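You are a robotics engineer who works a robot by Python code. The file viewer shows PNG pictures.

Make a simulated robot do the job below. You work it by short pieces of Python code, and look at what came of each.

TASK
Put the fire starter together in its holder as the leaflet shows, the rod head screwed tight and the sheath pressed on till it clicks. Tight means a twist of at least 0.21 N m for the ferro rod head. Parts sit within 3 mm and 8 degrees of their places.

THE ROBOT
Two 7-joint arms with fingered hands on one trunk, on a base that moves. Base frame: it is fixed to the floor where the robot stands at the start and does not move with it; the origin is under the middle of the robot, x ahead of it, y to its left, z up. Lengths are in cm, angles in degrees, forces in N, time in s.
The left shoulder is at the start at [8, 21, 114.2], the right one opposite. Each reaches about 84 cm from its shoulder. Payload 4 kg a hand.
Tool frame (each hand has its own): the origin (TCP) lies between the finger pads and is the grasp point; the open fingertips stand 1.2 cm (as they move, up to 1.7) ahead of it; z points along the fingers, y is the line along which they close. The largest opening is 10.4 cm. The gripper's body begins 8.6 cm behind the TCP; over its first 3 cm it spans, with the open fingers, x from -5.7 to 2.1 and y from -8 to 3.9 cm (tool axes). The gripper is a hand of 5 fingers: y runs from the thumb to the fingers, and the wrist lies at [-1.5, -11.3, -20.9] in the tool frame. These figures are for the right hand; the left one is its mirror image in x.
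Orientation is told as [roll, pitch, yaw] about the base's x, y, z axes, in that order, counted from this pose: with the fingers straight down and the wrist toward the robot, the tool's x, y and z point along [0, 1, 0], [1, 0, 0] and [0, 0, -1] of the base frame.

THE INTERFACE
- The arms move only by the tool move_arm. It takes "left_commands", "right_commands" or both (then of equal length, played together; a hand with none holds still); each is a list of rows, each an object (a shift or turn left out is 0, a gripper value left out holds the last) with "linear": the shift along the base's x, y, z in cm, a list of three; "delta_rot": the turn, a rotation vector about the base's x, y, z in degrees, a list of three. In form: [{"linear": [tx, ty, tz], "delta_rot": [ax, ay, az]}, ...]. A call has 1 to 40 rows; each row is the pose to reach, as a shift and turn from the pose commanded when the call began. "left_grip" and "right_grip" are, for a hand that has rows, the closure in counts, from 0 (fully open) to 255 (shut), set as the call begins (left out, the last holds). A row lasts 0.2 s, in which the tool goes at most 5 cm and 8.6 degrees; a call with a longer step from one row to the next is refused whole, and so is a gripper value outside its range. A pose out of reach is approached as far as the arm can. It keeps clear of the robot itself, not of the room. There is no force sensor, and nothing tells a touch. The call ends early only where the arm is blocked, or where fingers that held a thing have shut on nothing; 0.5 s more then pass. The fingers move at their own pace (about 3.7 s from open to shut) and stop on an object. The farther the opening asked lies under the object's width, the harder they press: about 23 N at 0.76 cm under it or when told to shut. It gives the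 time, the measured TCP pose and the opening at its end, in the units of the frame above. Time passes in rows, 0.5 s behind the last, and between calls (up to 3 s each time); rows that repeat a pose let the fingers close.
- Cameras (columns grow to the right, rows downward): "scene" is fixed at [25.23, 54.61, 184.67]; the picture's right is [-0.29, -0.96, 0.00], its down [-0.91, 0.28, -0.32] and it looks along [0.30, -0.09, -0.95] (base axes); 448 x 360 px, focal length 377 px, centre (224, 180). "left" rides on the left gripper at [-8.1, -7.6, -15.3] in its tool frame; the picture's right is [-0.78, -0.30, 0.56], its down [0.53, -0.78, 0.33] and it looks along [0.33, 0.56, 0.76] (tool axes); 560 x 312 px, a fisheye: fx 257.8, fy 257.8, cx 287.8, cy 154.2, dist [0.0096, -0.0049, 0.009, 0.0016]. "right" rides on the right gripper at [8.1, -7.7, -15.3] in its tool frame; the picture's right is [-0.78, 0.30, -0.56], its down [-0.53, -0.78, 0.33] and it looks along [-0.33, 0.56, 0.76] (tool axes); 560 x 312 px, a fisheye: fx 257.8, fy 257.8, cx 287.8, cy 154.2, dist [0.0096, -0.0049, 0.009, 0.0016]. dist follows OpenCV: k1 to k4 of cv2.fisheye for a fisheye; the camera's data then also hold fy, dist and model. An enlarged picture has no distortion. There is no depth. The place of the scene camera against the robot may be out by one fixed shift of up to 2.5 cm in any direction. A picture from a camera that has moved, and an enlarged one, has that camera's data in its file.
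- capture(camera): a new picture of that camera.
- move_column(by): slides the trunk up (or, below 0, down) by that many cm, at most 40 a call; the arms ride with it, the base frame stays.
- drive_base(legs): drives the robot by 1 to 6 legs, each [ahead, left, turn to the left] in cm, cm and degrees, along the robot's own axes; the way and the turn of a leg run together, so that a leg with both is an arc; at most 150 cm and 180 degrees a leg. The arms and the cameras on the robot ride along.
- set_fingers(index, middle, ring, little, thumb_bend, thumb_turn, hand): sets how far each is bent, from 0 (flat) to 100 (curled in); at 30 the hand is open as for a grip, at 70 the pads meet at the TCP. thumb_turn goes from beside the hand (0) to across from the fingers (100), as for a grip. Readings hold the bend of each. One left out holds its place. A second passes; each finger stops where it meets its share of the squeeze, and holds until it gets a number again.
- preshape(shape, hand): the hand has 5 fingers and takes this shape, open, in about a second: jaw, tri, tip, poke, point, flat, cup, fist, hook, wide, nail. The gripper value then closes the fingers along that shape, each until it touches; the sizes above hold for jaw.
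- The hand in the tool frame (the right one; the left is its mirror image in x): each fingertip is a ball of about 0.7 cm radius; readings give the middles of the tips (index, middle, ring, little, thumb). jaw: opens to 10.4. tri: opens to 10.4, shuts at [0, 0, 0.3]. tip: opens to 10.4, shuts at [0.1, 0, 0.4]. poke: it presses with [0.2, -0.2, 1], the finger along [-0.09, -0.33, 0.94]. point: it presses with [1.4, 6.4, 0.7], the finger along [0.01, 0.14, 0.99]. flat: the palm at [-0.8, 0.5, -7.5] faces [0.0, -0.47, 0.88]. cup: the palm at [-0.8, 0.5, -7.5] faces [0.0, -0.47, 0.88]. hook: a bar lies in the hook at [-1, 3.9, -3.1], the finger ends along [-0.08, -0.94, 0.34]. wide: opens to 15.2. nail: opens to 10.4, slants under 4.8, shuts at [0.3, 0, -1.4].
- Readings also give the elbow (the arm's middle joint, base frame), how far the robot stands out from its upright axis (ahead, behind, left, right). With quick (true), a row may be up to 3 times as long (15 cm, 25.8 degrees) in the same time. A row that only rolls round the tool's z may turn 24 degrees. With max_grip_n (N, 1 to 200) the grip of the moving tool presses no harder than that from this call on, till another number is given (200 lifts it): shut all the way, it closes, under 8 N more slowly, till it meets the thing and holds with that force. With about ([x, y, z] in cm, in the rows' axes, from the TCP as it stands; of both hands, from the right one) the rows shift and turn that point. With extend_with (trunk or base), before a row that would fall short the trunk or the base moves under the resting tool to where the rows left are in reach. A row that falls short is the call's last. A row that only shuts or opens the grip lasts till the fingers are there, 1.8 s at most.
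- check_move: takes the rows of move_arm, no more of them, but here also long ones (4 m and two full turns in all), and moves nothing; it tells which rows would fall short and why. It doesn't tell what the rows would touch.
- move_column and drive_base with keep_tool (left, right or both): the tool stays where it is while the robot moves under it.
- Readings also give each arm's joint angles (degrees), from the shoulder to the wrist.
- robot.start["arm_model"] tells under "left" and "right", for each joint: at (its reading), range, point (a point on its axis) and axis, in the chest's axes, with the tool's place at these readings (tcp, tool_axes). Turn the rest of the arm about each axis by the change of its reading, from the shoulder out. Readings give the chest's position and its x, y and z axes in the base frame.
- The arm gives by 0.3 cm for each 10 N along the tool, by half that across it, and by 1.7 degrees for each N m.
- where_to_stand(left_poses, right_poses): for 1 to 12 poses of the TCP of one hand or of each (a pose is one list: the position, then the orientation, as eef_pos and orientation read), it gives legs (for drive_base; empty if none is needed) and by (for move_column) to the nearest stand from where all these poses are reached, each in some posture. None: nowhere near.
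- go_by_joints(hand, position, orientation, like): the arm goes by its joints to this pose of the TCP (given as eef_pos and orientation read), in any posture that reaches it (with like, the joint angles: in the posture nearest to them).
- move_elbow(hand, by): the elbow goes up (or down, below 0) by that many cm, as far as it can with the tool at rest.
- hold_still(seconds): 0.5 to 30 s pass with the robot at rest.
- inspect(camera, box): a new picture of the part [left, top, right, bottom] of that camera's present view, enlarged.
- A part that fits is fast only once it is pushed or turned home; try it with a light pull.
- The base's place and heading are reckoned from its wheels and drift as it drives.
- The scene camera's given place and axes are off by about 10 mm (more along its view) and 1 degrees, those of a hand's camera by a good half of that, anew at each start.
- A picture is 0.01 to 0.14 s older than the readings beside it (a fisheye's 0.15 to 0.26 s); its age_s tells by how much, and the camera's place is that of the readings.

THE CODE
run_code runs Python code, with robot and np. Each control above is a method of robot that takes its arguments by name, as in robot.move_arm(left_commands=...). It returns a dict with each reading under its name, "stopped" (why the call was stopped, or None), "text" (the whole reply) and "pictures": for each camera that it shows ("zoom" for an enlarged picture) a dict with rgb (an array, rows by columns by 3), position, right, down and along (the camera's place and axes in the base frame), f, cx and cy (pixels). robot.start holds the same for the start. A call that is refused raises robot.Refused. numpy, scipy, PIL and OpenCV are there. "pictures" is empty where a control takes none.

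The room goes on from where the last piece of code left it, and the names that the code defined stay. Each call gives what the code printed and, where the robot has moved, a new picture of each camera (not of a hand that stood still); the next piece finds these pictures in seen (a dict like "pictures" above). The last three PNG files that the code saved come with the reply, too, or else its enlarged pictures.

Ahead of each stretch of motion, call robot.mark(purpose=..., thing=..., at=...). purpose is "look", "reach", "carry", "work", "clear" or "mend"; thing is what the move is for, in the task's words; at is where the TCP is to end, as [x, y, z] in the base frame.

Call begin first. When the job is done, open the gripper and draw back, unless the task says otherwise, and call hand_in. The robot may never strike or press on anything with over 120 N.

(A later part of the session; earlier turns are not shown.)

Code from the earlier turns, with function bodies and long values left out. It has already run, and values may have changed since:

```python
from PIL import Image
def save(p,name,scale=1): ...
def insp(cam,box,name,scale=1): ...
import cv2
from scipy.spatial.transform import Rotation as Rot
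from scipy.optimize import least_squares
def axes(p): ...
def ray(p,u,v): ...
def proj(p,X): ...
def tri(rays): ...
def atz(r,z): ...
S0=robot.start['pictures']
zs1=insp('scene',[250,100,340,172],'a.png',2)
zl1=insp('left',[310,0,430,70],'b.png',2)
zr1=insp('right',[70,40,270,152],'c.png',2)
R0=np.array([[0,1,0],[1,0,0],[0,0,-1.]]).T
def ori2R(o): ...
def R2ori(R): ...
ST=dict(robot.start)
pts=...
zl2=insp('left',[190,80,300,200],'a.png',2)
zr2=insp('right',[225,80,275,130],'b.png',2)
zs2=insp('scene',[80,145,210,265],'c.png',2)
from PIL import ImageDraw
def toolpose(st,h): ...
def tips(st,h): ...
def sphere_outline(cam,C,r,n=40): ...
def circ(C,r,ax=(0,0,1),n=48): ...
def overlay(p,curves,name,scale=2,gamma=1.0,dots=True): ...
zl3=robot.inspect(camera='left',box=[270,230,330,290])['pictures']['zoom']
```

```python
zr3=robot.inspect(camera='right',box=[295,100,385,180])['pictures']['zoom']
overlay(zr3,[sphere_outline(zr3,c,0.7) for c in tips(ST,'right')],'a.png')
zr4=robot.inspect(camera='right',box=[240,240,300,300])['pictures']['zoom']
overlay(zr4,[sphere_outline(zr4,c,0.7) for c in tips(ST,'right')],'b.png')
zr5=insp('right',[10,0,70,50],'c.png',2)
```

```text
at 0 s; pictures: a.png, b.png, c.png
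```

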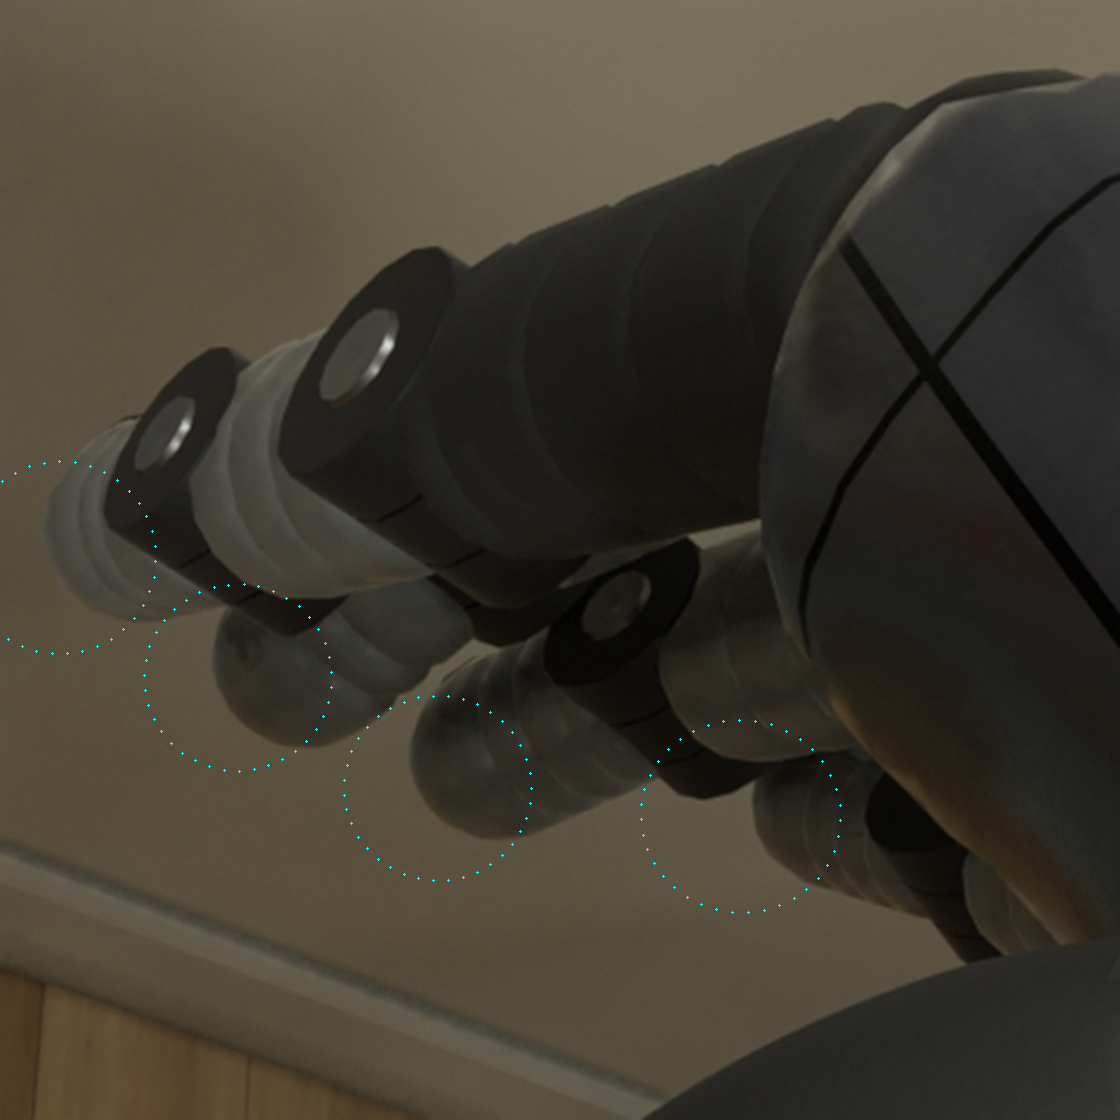

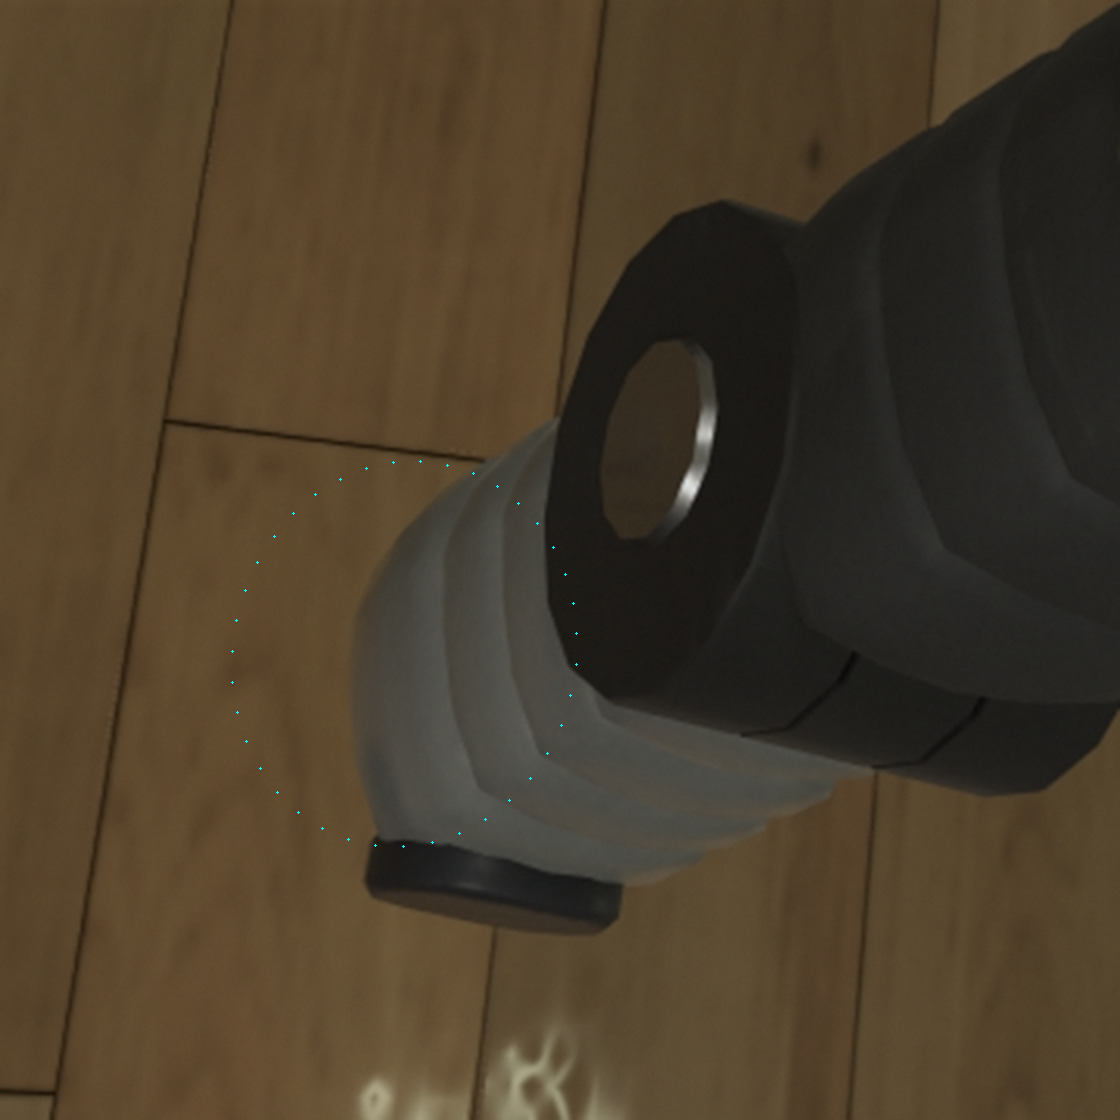

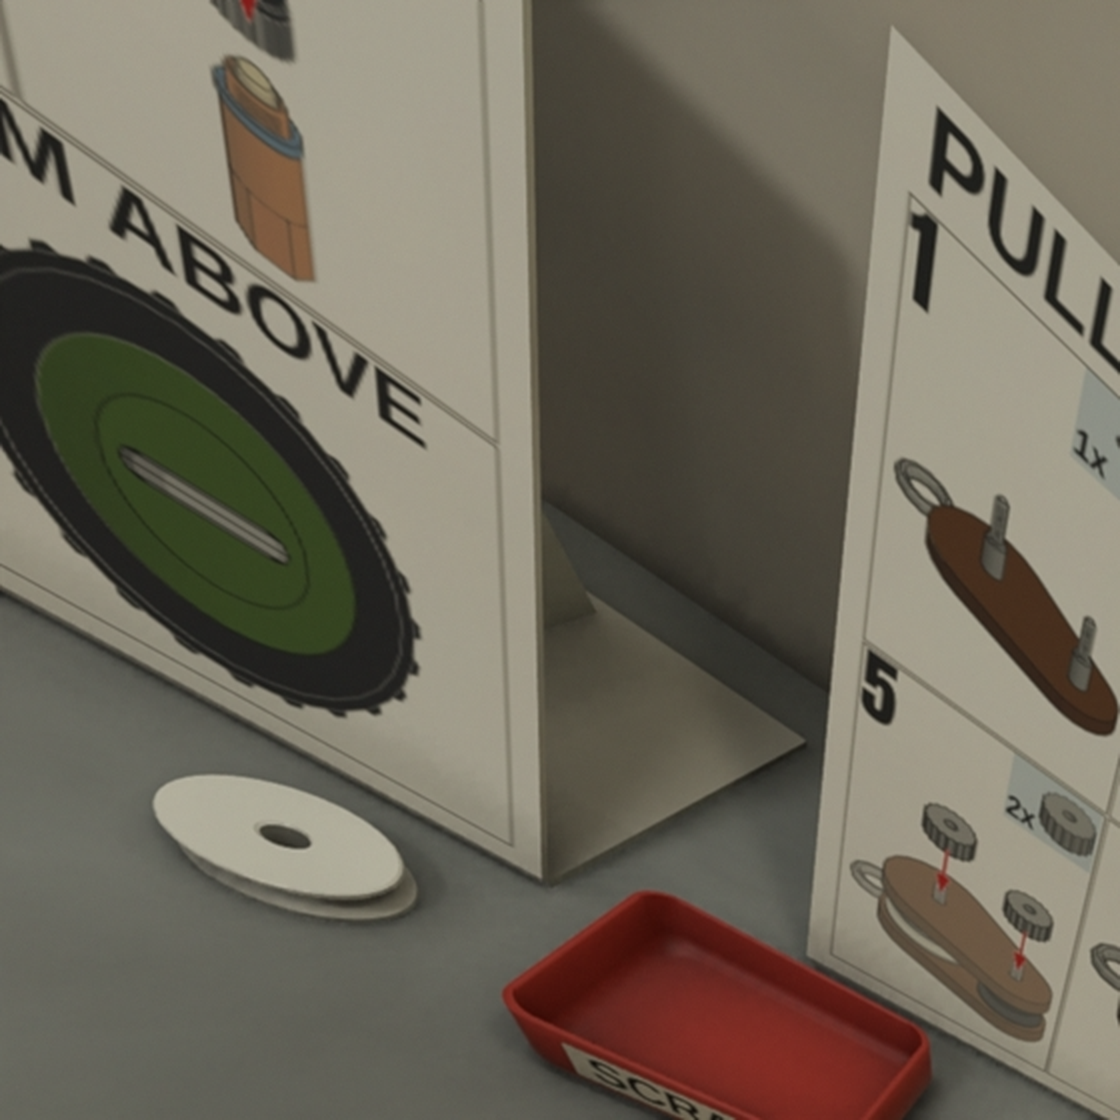

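```python
STOP=0;STATION=0
def tag(p,cam,stop=None,station=None):
    p['cam']=cam;p['stop']=STOP if stop is None else stop;p['station']=STATION if station is None else station;return p
for z in (zs1,zs2,S0['scene']): tag(z,'scene')
for z in (zl1,zl2,zl3,S0['left']): tag(z,'left')
for z in (zr1,zr2,zr3,zr4,zr5,S0['right']): tag(z,'right')
OBS=[];FIX=[];SAMEZ=[['pA','pB','pC','pD'],['cB','cC'],['hA','hB','hC','hD']];SAMEXY=[]
def ob(p,sc=2,sig=0.6,**kw):
    for k,(u,v) in kw.items(): OBS.append((p,k,u/sc,v/sc,sig))
for k,(a,b,c) in pts.items():
    ob(zs1,**{k:a});ob(zl1,**{k:b});ob(zr1,**{k:c})
ob(zs2,white=(702,130),hD=(497,384),hC=(545,471),hB=(420,541),hA=(373,453),lf1=(712,13))
ob(zl2,white=(736,274),hD=(480,790),hC=(543,912),lf1=(742,93))
ob(zr5,white=(285,836),lf1=(513,845))
zs3=tag(robot.inspect(camera='scene',box=[280,68,355,128])['pictures']['zoom'],'scene')
ob(zs3,blue=(247,334),rodtop=(667,198),lf2=(7,216))
ob(zl1,blue=(528,169),lf2=(318,229));ob(zr1,blue=(903,558),rodtop=(1088,635));ob(zr2,rodtop=(778,351),sig=1.5)
tl=tips(ST,'left');tr=tips(ST,'right')
for i,uv in [(0,(794,518)),(1,(677,611)),(2,(535,675)),(3,(290,712))]: FIX.append((zl2,tl[i],uv[0]/2,uv[1]/2,0.15))
FIX.append((zl3,tl[4],655/2,690/2,0.15))
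for i,uv in [(0,(140,526)),(1,(306,654)),(2,(502,748)),(3,(845,800))]: FIX.append((zr3,tr[i],uv[0]/2,uv[1]/2,0.15))
FIX.append((zr4,tr[4],525/2,715/2,0.15))
CAL={};PTS={}
def cor(p,cal=None):
    cal=CAL if cal is None else cal
    M=axes(p);o=np.array(p['position'],float)
    e=cal.get(('cam',p['cam']),np.zeros(6))
    o=o+M.T@e[:3];M=Rot.from_rotvec(np.radians(e[3:])).as_matrix().T@M
    if p['cam']!='scene':
        e=cal.get(('stop',p['cam'],p['stop']))
        if e is not None:
            Rs=Rot.from_rotvec(np.radians(e[3:])).as_matrix();o=o+e[:3];M=M@Rs.T
        if p['station']!=STATION:
            e=cal.get(('station',p['station']))
            if e is not None:
                Rs=Rot.from_euler('z',e[2],degrees=True).as_matrix();o=Rs@o+[e[0],e[1],0];M=M@Rs.T
    q=dict(p);q.update(position=o,right=M[0],down=M[1],along=M[2]);return q
def BA(verbose=True):
    names=sorted({o[1] for o in OBS});keys={}
    for p in [o[0] for o in OBS]+[f[0] for f in FIX]:
        keys[('cam',p['cam'])]=np.array([1.6,1.6,2.,1,1,1]) if p['cam']=='scene' else np.array([.5,.5,.6,.6,.6,.6])
        if p['cam']!='scene':
            keys[('stop',p['cam'],p['stop'])]=np.array([.03,.03,.03,.08,.08,.08])
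            if p['station']!=STATION: keys[('station',p['station'])]=np.array([2,2,2.])
    kl=list(keys);x0=[CAL.get(k,np.zeros(len(keys[k]))) for k in kl];P0={}
    for n in names:
        rs=[ray(cor(o[0]),o[2],o[3]) for o in OBS if o[1]==n]
        sp=max(np.linalg.norm(r[0]-rs[0][0]) for r in rs)
        P0[n]=tri(rs)[0] if sp>3 else atz(rs[0],82)
        x0.append(P0[n])
    idx=np.cumsum([0]+[len(a) for a in x0]);x0=np.concatenate(x0)
    def unpack(x):
        return {k:x[idx[i]:idx[i+1]] for i,k in enumerate(kl)},{n:x[idx[len(kl)+i]:idx[len(kl)+i+1]] for i,n in enumerate(names)}
    def res(x):
        cal,P=unpack(x);cache={};r=[]
        def pj(p,X):
            if id(p) not in cache:
                q=cor(p,cal);cache[id(p)]=(q['position'],np.array([q['right'],q['down'],q['along']]),q)
            o,M,q=cache[id(p)]
            if p.get('dist') is not None: return proj(q,X),np.linalg.norm(X-o)
            c=M@(X-o);return np.array([p['f']*c[0]/c[2]+p['cx'],p['f']*c[1]/c[2]+p['cy']]),c[2]
        for p,n,u,v,s in OBS: r.append((pj(p,P[n])[0]-[u,v])/s)
        for p,X,u,v,s in FIX:
            uv,d=pj(p,X);r.append((uv-[u,v])*d/p['f']/s)
        for k in kl: r.append(cal[k]/keys[k])
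        for g in SAMEZ:
            zz=np.array([P[n][2] for n in g if n in P])
            if len(zz)>1: r.append((zz-zz.mean())/0.015)
        for g in SAMEXY:
            zz=np.array([P[n][:2] for n in g if n in P])
            if len(zz)>1: r.append(((zz-zz.mean(0))/0.02).ravel())
        for n in names: r.append((P[n]-P0[n])/100)
        return np.concatenate(r)
    s=least_squares(res,x0,loss='soft_l1',f_scale=2,max_nfev=30)
    cal,P=unpack(s.x);CAL.clear();CAL.update(cal);PTS.clear();PTS.update(P)
    sd=np.sqrt(np.diag(np.linalg.inv(s.jac.T@s.jac)));sc,sP=unpack(sd)
    print('cost',round(s.cost,1),'n',len(s.fun)-len(s.x)-3*len(names))
    for k in kl:
        if k[0]!='stop': print(k,cal[k],'+-',sc[k])
    if verbose:
        for n in names:
            if verbose is True or n in verbose: print(n,P[n],'+-',sP[n])
    for i,o in enumerate(OBS):
        e=s.fun[2*i:2*i+2]
        if np.linalg.norm(e)>3: print('outlier',o[0]['cam'],o[0]['stop'],o[1],e)
BA()
```

```text
cost 18.3 n 67
('cam', 'scene') [-0.25  0.16  2.49  0.25 -0.09 -0.62] +- [0.61 0.62 0.56 0.36 0.36 0.24]
('cam', 'left') [ 0.53  0.52 -1.08  0.09 -0.01 -0.21] +- [0.13 0.14 0.22 0.27 0.26 0.18]
('cam', 'right') [-0.5   0.03  0.2  -0.32 -0.19 -0.05] +- [0.12 0.14 0.25 0.33 0.27 0.24]
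blue [77.58 14.84 81.89] +- [0.5  0.17 0.46]
cB [58.68 27.71 81.15] +- [0.36 0.09 0.43]
cC [62.82 11.58 81.16] +- [0.36 0.15 0.43]
hA [54.24 71.93 81.89] +- [0.44 0.44 0.44]
hB [49.72 70.76 81.89] +- [0.4  0.43 0.44]
hC [51.23 64.69 81.89] +- [0.39 0.36 0.44]
hD [55.76 65.82 81.89] +- [0.44 0.37 0.44]
lf1 [70.73 51.7  82.06] +- [0.52 0.25 0.46]
lf2 [82.6  19.54 81.88] +- [0.55 0.17 0.48]
n1 [64.28 23.43 85.7 ] +- [0.38 0.1  0.4 ]
n2 [65.65 18.1  85.68] +- [0.38 0.12 0.4 ]
pA [66.6  29.01 81.38] +- [0.42 0.11 0.43]
pB [59.56 27.22 81.38] +- [0.36 0.09 0.43]
pC [63.3  12.54 81.38] +- [0.36 0.15 0.43]
pD [70.33 14.33 81.38] +- [0.43 0.15 0.43]
rodtop [75.04  6.28 88.13] +- [0.45 0.21 0.41]
white [65.02 53.71 82.09] +- [0.48 0.26 0.46]
at 0 s; pictures: 018_zoom.png
```

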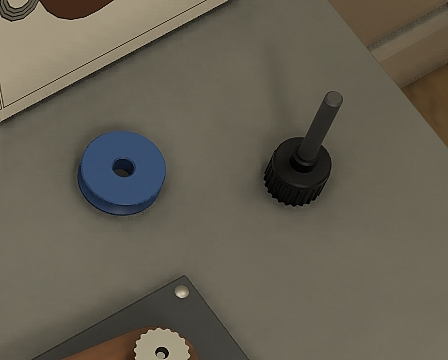

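```python
def on_axis(p,uv,xy,sc=2):
    X,_=tri([ray(cor(p),uv[0]/sc,uv[1]/sc),(np.array([xy[0],xy[1],0.]),np.array([0,0,1.]))]);return X,_
xy=PTS['rodtop'][:2]
for uv in [(568,580),(533,610),(480,672)]: print(on_axis(zr2,uv,xy))
overlay(cor(zr2),[circ([*xy,z],r) for z,r in [(88.05,.4),(83.35,.6),(82.65,1.5),(80.8,1.6)]],'a.png',gamma=.6)
st,_=tri([ray(cor(zs1),107/2,483/2),ray(cor(zl1),141/2,735/2),ray(cor(zr1),199/2,367/2)]);print(st,_)
overlay(cor(zl1),[circ([*st[:2],z],r) for z,r in [(st[2],1.0),(80.8,1.0)]],'b.png',gamma=.8)
for n,uv,z in [('body',(428,425),87),('tinder',(133,465),87),('ring',(212,578),83),('leaf1',(0,365),80.8),('leaf2',(732,17),80.8),('edge',(896,515),80.8),('edge',(540,718),80.8)]:
    print(n,atz(ray(cor(zs2),uv[0]/2,uv[1]/2),z))
s0=cor(S0['scene'])
for n,uv,z in [('cornerL',(82,309),80.8),('cornerR',(385,132),80.8),('legL',(146,291),0),('legR',(307,194),0),('basefront',(375,266),20),('basefront',(337,273),20)]:
    print(n,atz(ray(s0,*uv),z))
hc=np.mean([PTS[k] for k in ('hA','hB','hC','hD')],0);print(hc,on_axis(zs2,(428,425),hc[:2]))
print('leaflet top',tri([ray(s0,157,54),ray(cor(S0['left']),181,9)]))
```

```text
(array([75.03,  6.27, 83.12]), [0.01, 0.01])
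(array([75.04,  6.3 , 82.3 ]), [0.02, 0.02])
(array([75.04,  6.29, 80.78]), [0.0, 0.0])
[62.64 33.08 86.89] [0.02, 0.04, 0.05]
body [53.33 68.52 87.  ]
tinder [55.2 81.  87. ]
ring [50.45 79.68 83.  ]
leaf1 [63.5  87.77 80.8 ]
leaf2 [70.81 50.81 80.8 ]
edge [45.03 50.02 80.8 ]
edge [40.82 67.57 80.8 ]
cornerL [35.7  89.25 80.8 ]
cornerR [59.53 -5.38 80.8 ]
legL [42.9 87.   0. ]
legR [65.75 -1.15  0.  ]
basefront [ 23.49 -11.42  20.  ]
basefront [25.37  5.05 20.  ]
[52.74 68.3  81.89] (array([52.75, 68.27, 88.94]), [0.03, 0.03])
leaflet top (array([ 84.99,  53.72, 106.89]), [0.14, 0.14])
at 0 s; pictures: a.png, b.png
```

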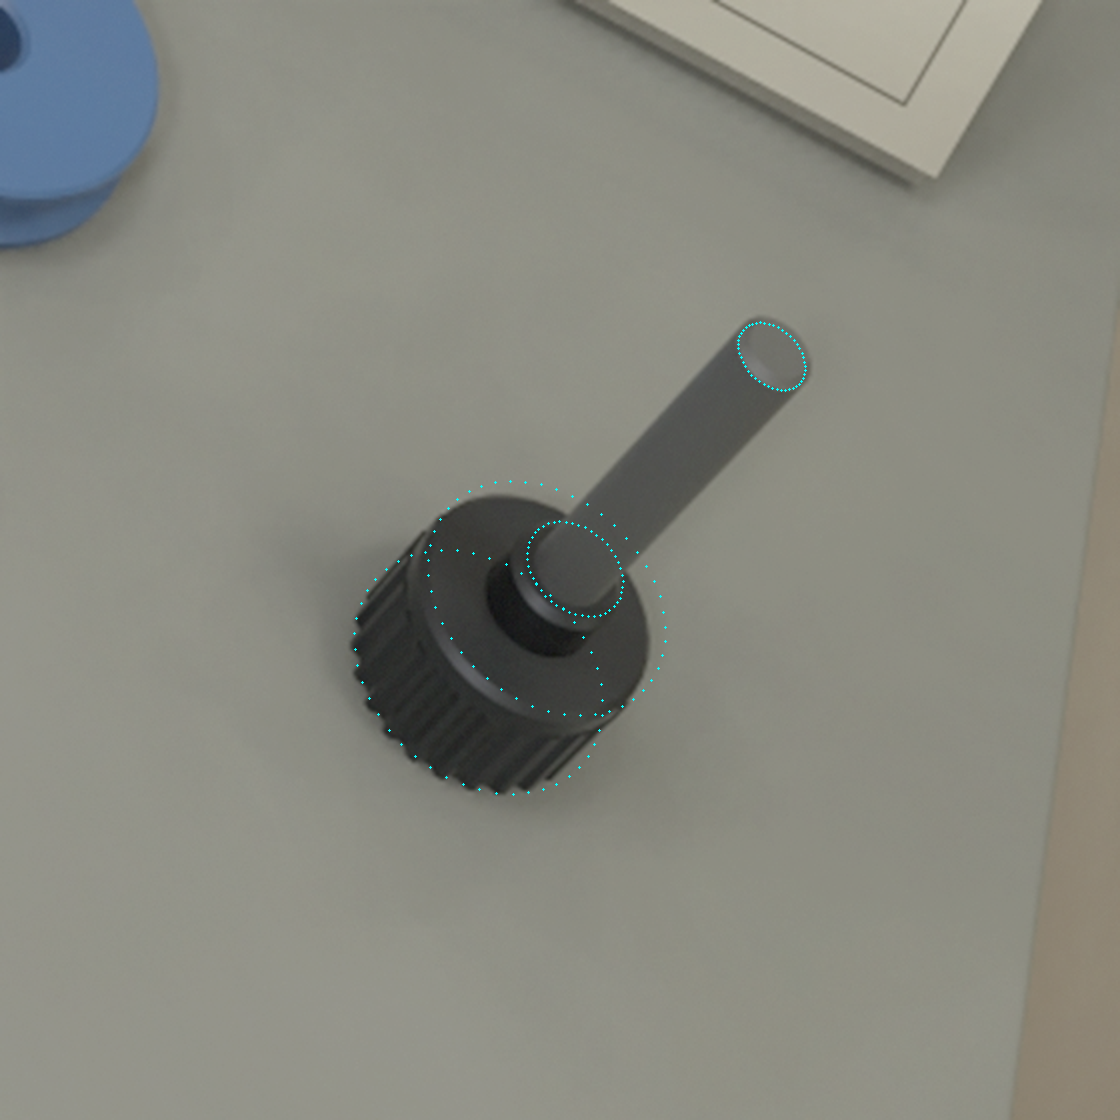

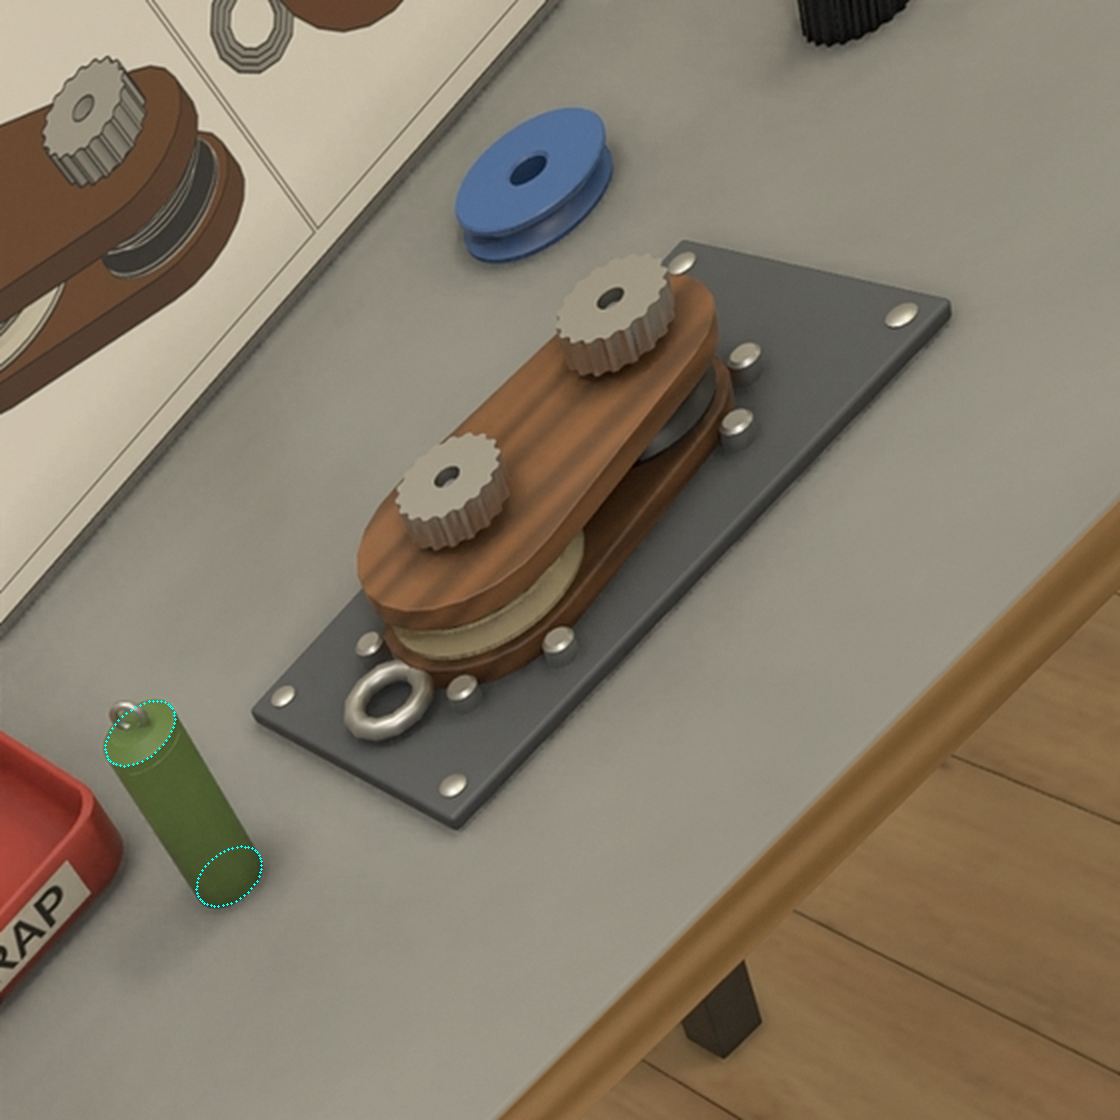

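```python
AM=robot.start['arm_model']
def rv(a,t):
    K=np.array([[0,-a[2],a[1]],[a[2],0,-a[0]],[-a[1],a[0],0]]);return np.eye(3)+np.sin(t)*K+(1-np.cos(t))*K@K
def fk(h,q):
    m=AM[h];R=np.eye(3);t=np.zeros(3);P=[];A=[]
    for i in range(7):
        a=np.array(m['axis'][i]);a=a/np.linalg.norm(a);p=np.array(m['point'][i])
        P.append(R@p+t);A.append(R@a)
        Ri=rv(a,np.radians(q[i]-m['at'][i]));t=t+R@(p-Ri@p);R=R@Ri
    return R@np.array(m['tcp'])+t,R@np.array(m['tool_axes']).T,np.array(P),np.array(A)
def ik(h,p,R,q0,margin=4,it=60):
    q=np.array(q0,float);lo,hi=np.array(AM[h]['range']).T;lo=lo+margin;hi=hi-margin;mid=(lo+hi)/2
    for k in range(it):
        x,Rc,P,A=fk(h,q);e=np.r_[p-x,20*Rot.from_matrix(R@Rc.T).as_rotvec()]
        J=np.r_[np.cross(A,x-P).T,20*A.T]
        g=-((q-mid)/(hi-mid))**5*0.1*(k<it-15)
        free=np.ones(7,bool)
        for _ in range(3):
            Jf=J*free;Ji=Jf.T@np.linalg.inv(Jf@Jf.T+1*np.eye(6));dq=Ji@e+(np.eye(7)-Ji@Jf)@(g*free)
            b=((q<=lo)&(dq<0))|((q>=hi)&(dq>0))
            if not (b&free).any():break
            free&=~b
        dq*=min(1,0.3/(abs(dq).max()+1e-9));q=np.clip(q+np.degrees(dq),lo,hi)
    return q,np.linalg.norm(e),P
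for dz in (-24,-34,-44):
  for (x,y) in [(42,20),(42,5),(42,-10),(50,20)]:
    out=[]
    q0,e,_=ik('right',np.array([x,y,dz]),ori2R([0,0,40]),ST['right_joint angles'])
    for sg in (-1,1):
        q=q0;last=None
        for yaw in range(40,40+sg*190,sg*10):
            q,e,P=ik('right',np.array([x,y,dz]),ori2R([0,0,yaw]),q,it=30)
            if e>0.1:break
            last=yaw
        out.append(last)
    print(dz,x,y,out,q0.round())
```

```text
-24 42 20 [-70, 160] [-66.  46.  23.  83. -19. -88.  -2.]
-24 42 5 [-140, 220] [ -62.   35.   35.  108.  -11. -101.  -20.]
-24 42 -10 [-140, 150] [ -66.   67.   84.  119.  -34. -103.  -80.]
-24 50 20 [-50, 120] [-58.  55.  26.  67. -18. -81.  -9.]
-34 42 20 [-60, 150] [-64.  35.  19.  78. -14. -74.   3.]
-34 42 5 [-140, 220] [-58.  18.  29. 102.  -1. -82. -13.]
-34 42 -10 [-140, 220] [-47.  10.  44. 113.  16. -91. -35.]
-34 50 20 [-40, 110] [-56.  45.  24.  62. -14. -67.  -6.]
-44 42 20 [-40, 130] [-62.  29.  18.  66. -13. -57.   7.]
-44 42 5 [-130, 210] [-58.  10.  28.  91.   2. -63. -11.]
-44 42 -10 [-140, 220] [-51.  -2.  44. 101.  22. -68. -35.]
-44 50 20 [-20, 100] [-55.  41.  24.  49. -13. -51.  -5.]
at 0 s; pictures: none, as the robot has not moved
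```

```python
th=np.radians(13.3);R2=lambda t:np.array([[np.cos(t),-np.sin(t)],[np.sin(t),np.cos(t)]])
tgt=hc[:2]-R2(th)@[43,13]
leg=R2(-th/2)@tgt/(np.sin(th/2)/(th/2));print(tgt,leg)
end=tgt+R2(th)@np.array(ST['right_eef_pos'][:2])
robot.mark(purpose='reach',thing='fire starter tinder stick',at=[float(end[0]),float(end[1]),105.85])
r=robot.drive_base(legs=[[float(leg[0]),float(leg[1]),13.3]]);print(r['text']);ST.update(r)
STOP=1;STATION=1
```

```text
[13.88 45.76] [19.13 43.94]
t: 3.4
left_eef_pos: [34.04, 95.19, 104.8]
left_orientation: [-0.3, 0.2, 12.2]
left_finger_gap: 10.38
left_shape: jaw
left_bend: [30.0, 30.0, 30.0, 30.0, 30.0, 97.0]
left_fingertips: [[-0.59, 5.7, 0.34], [1.14, 5.95, 0.39], [2.8, 6.0, -0.01], [4.34, 5.74, -1.87], [-0.04, -5.89, 0.24]]
left_joint angles: [-79.9, -66.6, 143.3, 115.3, 84.8, -109.7, 0.6]
left_elbow: [5.81, 92.67, 100.91]
right_eef_pos: [63.59, 60.26, 105.8]
right_orientation: [-0.1, 0.1, 12.1]
right_finger_gap: 10.37
right_shape: jaw
right_bend: [30.0, 30.0, 30.0, 30.0, 30.0, 97.0]
right_fingertips: [[0.59, 5.77, 0.33], [-1.15, 5.87, 0.35], [-2.87, 5.81, -0.05], [-4.23, 5.73, -1.85], [-0.04, -5.88, 0.23]]
right_joint angles: [-51.0, 67.7, 22.0, 86.0, -44.1, -109.3, 5.4]
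right_elbow: [37.73, 51.83, 101.34]
trunk travel left (down, up): [-51.7, 32.3]
robot x, y, heading: [14.12, 46.03, 12.2]
stands out: [59.1, 27.0, 53.7, 29.8]
chest position: [14.08, 46.41, 114.24]
chest axes: [[0.9774, 0.2115, -0.002], [-0.2115, 0.9774, -0.0024], [0.0014, 0.0028, 1.0]]
at 3 s; pictures: scene, right, left
```

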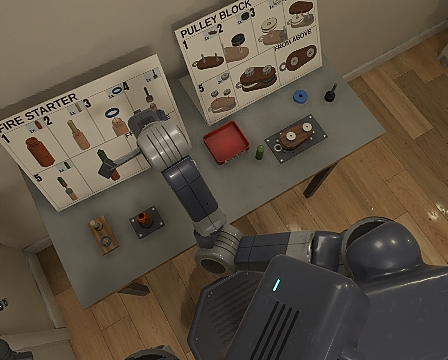

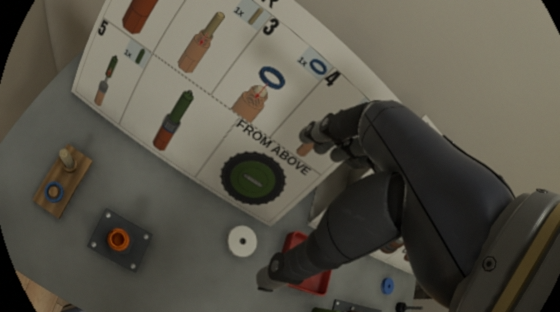

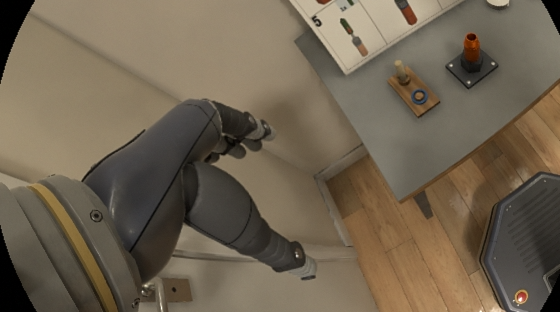

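```python
CUR={k:tag(dict(v),k) for k,v in seen.items()}
def look(cam,X,size,name=None,gamma=0.8,scale=2):
    c=cor(CUR[cam]);X=np.array(X,float)
    uv=proj(c,sphere_outline(c,X,size/2));H,W=c['rgb'].shape[:2]
    b=[max(0,uv[:,0].min()),max(0,uv[:,1].min()),min(W,uv[:,0].max()),min(H,uv[:,1].max())]
    p=tag(robot.inspect(camera=cam,box=[int(round(a)) for a in b])['pictures']['zoom'],cam)
    if name: overlay(p,[],name,scale,gamma)
    return p
a1=look('left',[53,79.5,84],12,'a.png')
a2=look('left',[52.7,68.3,85],12,'b.png')
a3=look('right',[53,74,83],21,'c.png')
```

```text
at 3 s; pictures: a.png, b.png, c.png
```

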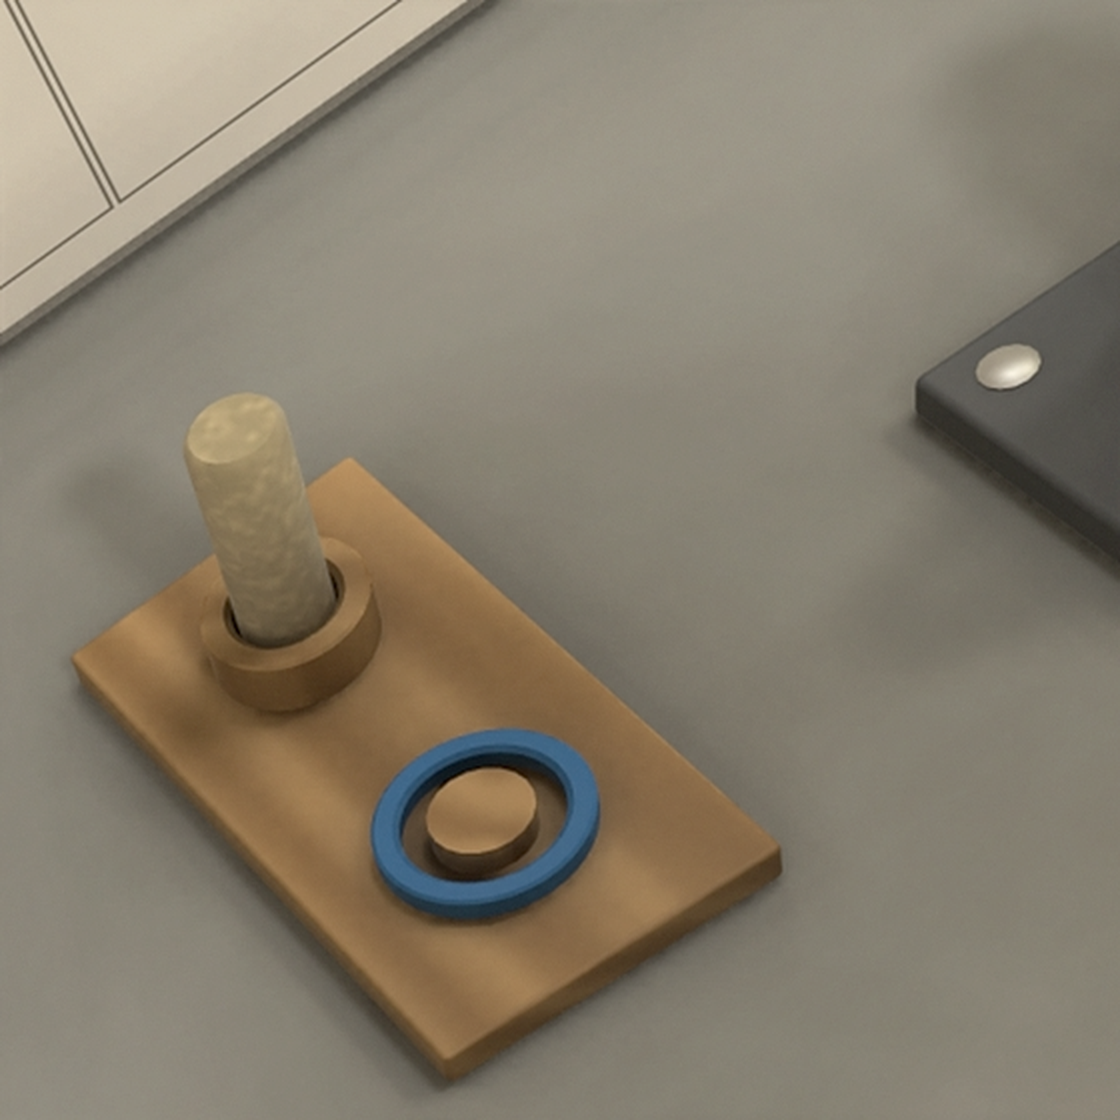

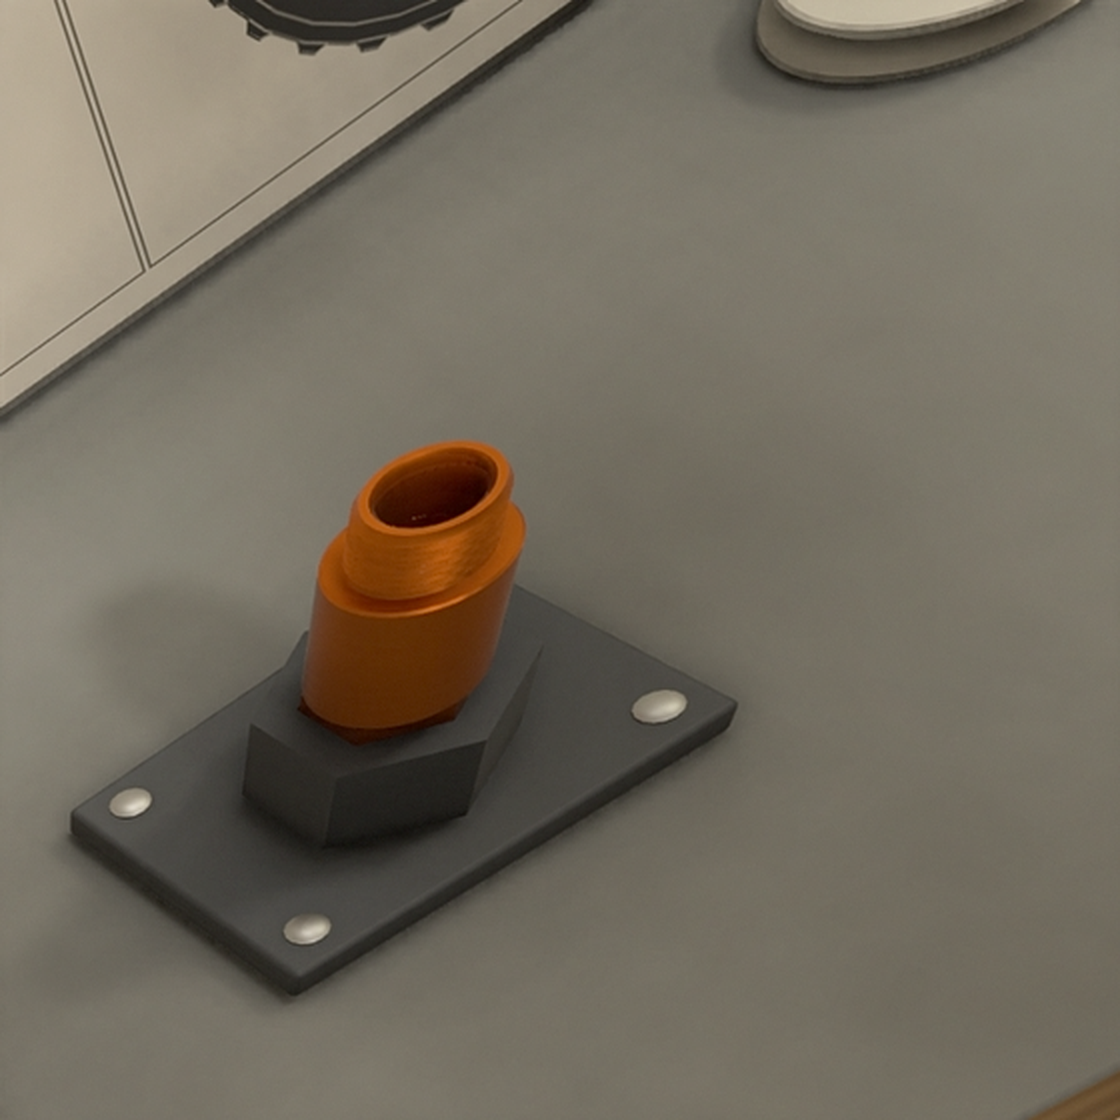

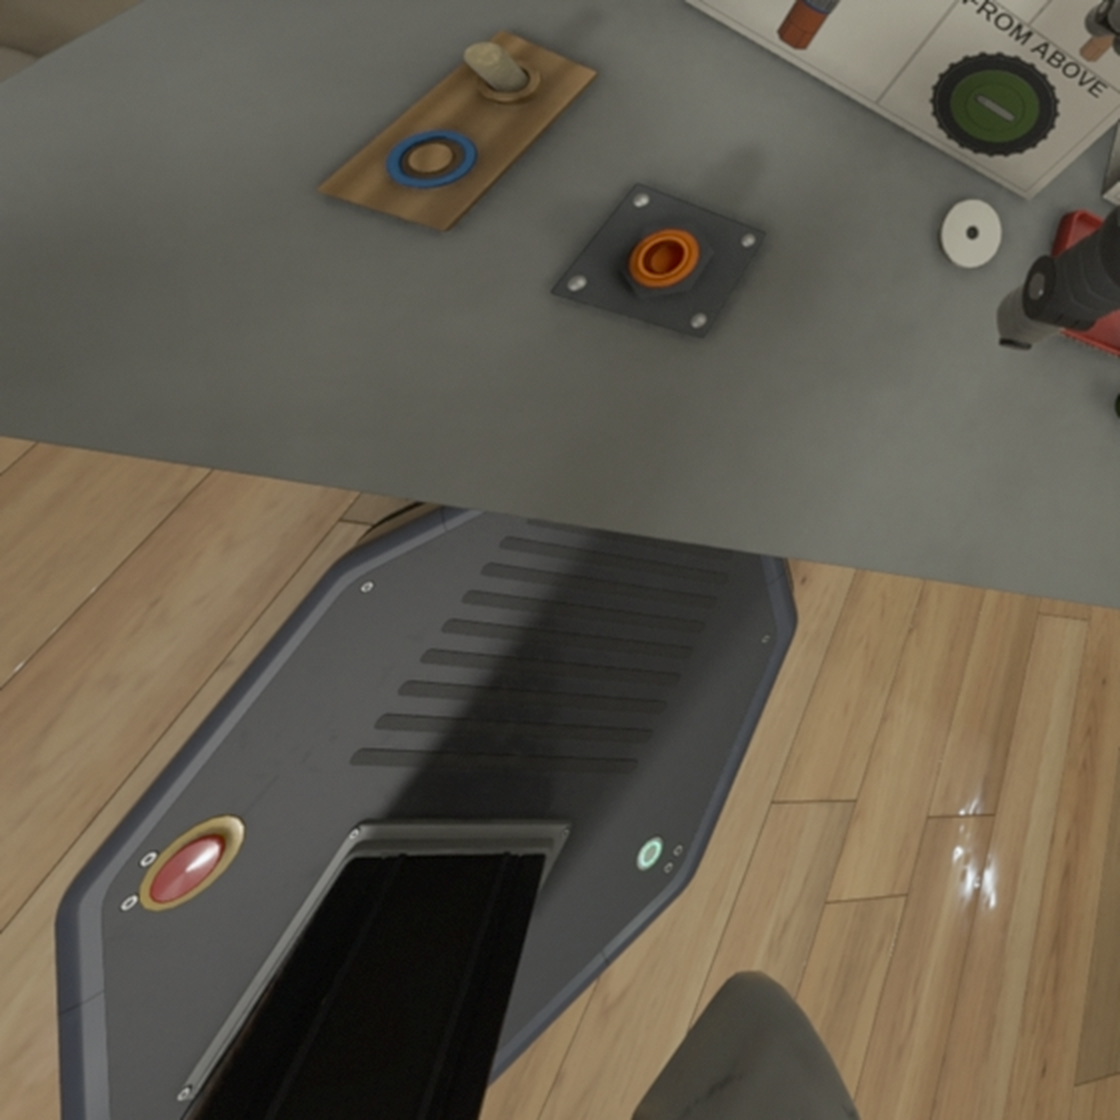

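```python
a4=look('right',[52.5,79.5,83],10,'a.png')
a5=look('right',[52.7,68.3,84],9,'b.png')
a6=tag(insp('right',[300,265,420,312],'c.png',2),'right')
```

```text
at 3 s; pictures: a.png, b.png, c.png
```

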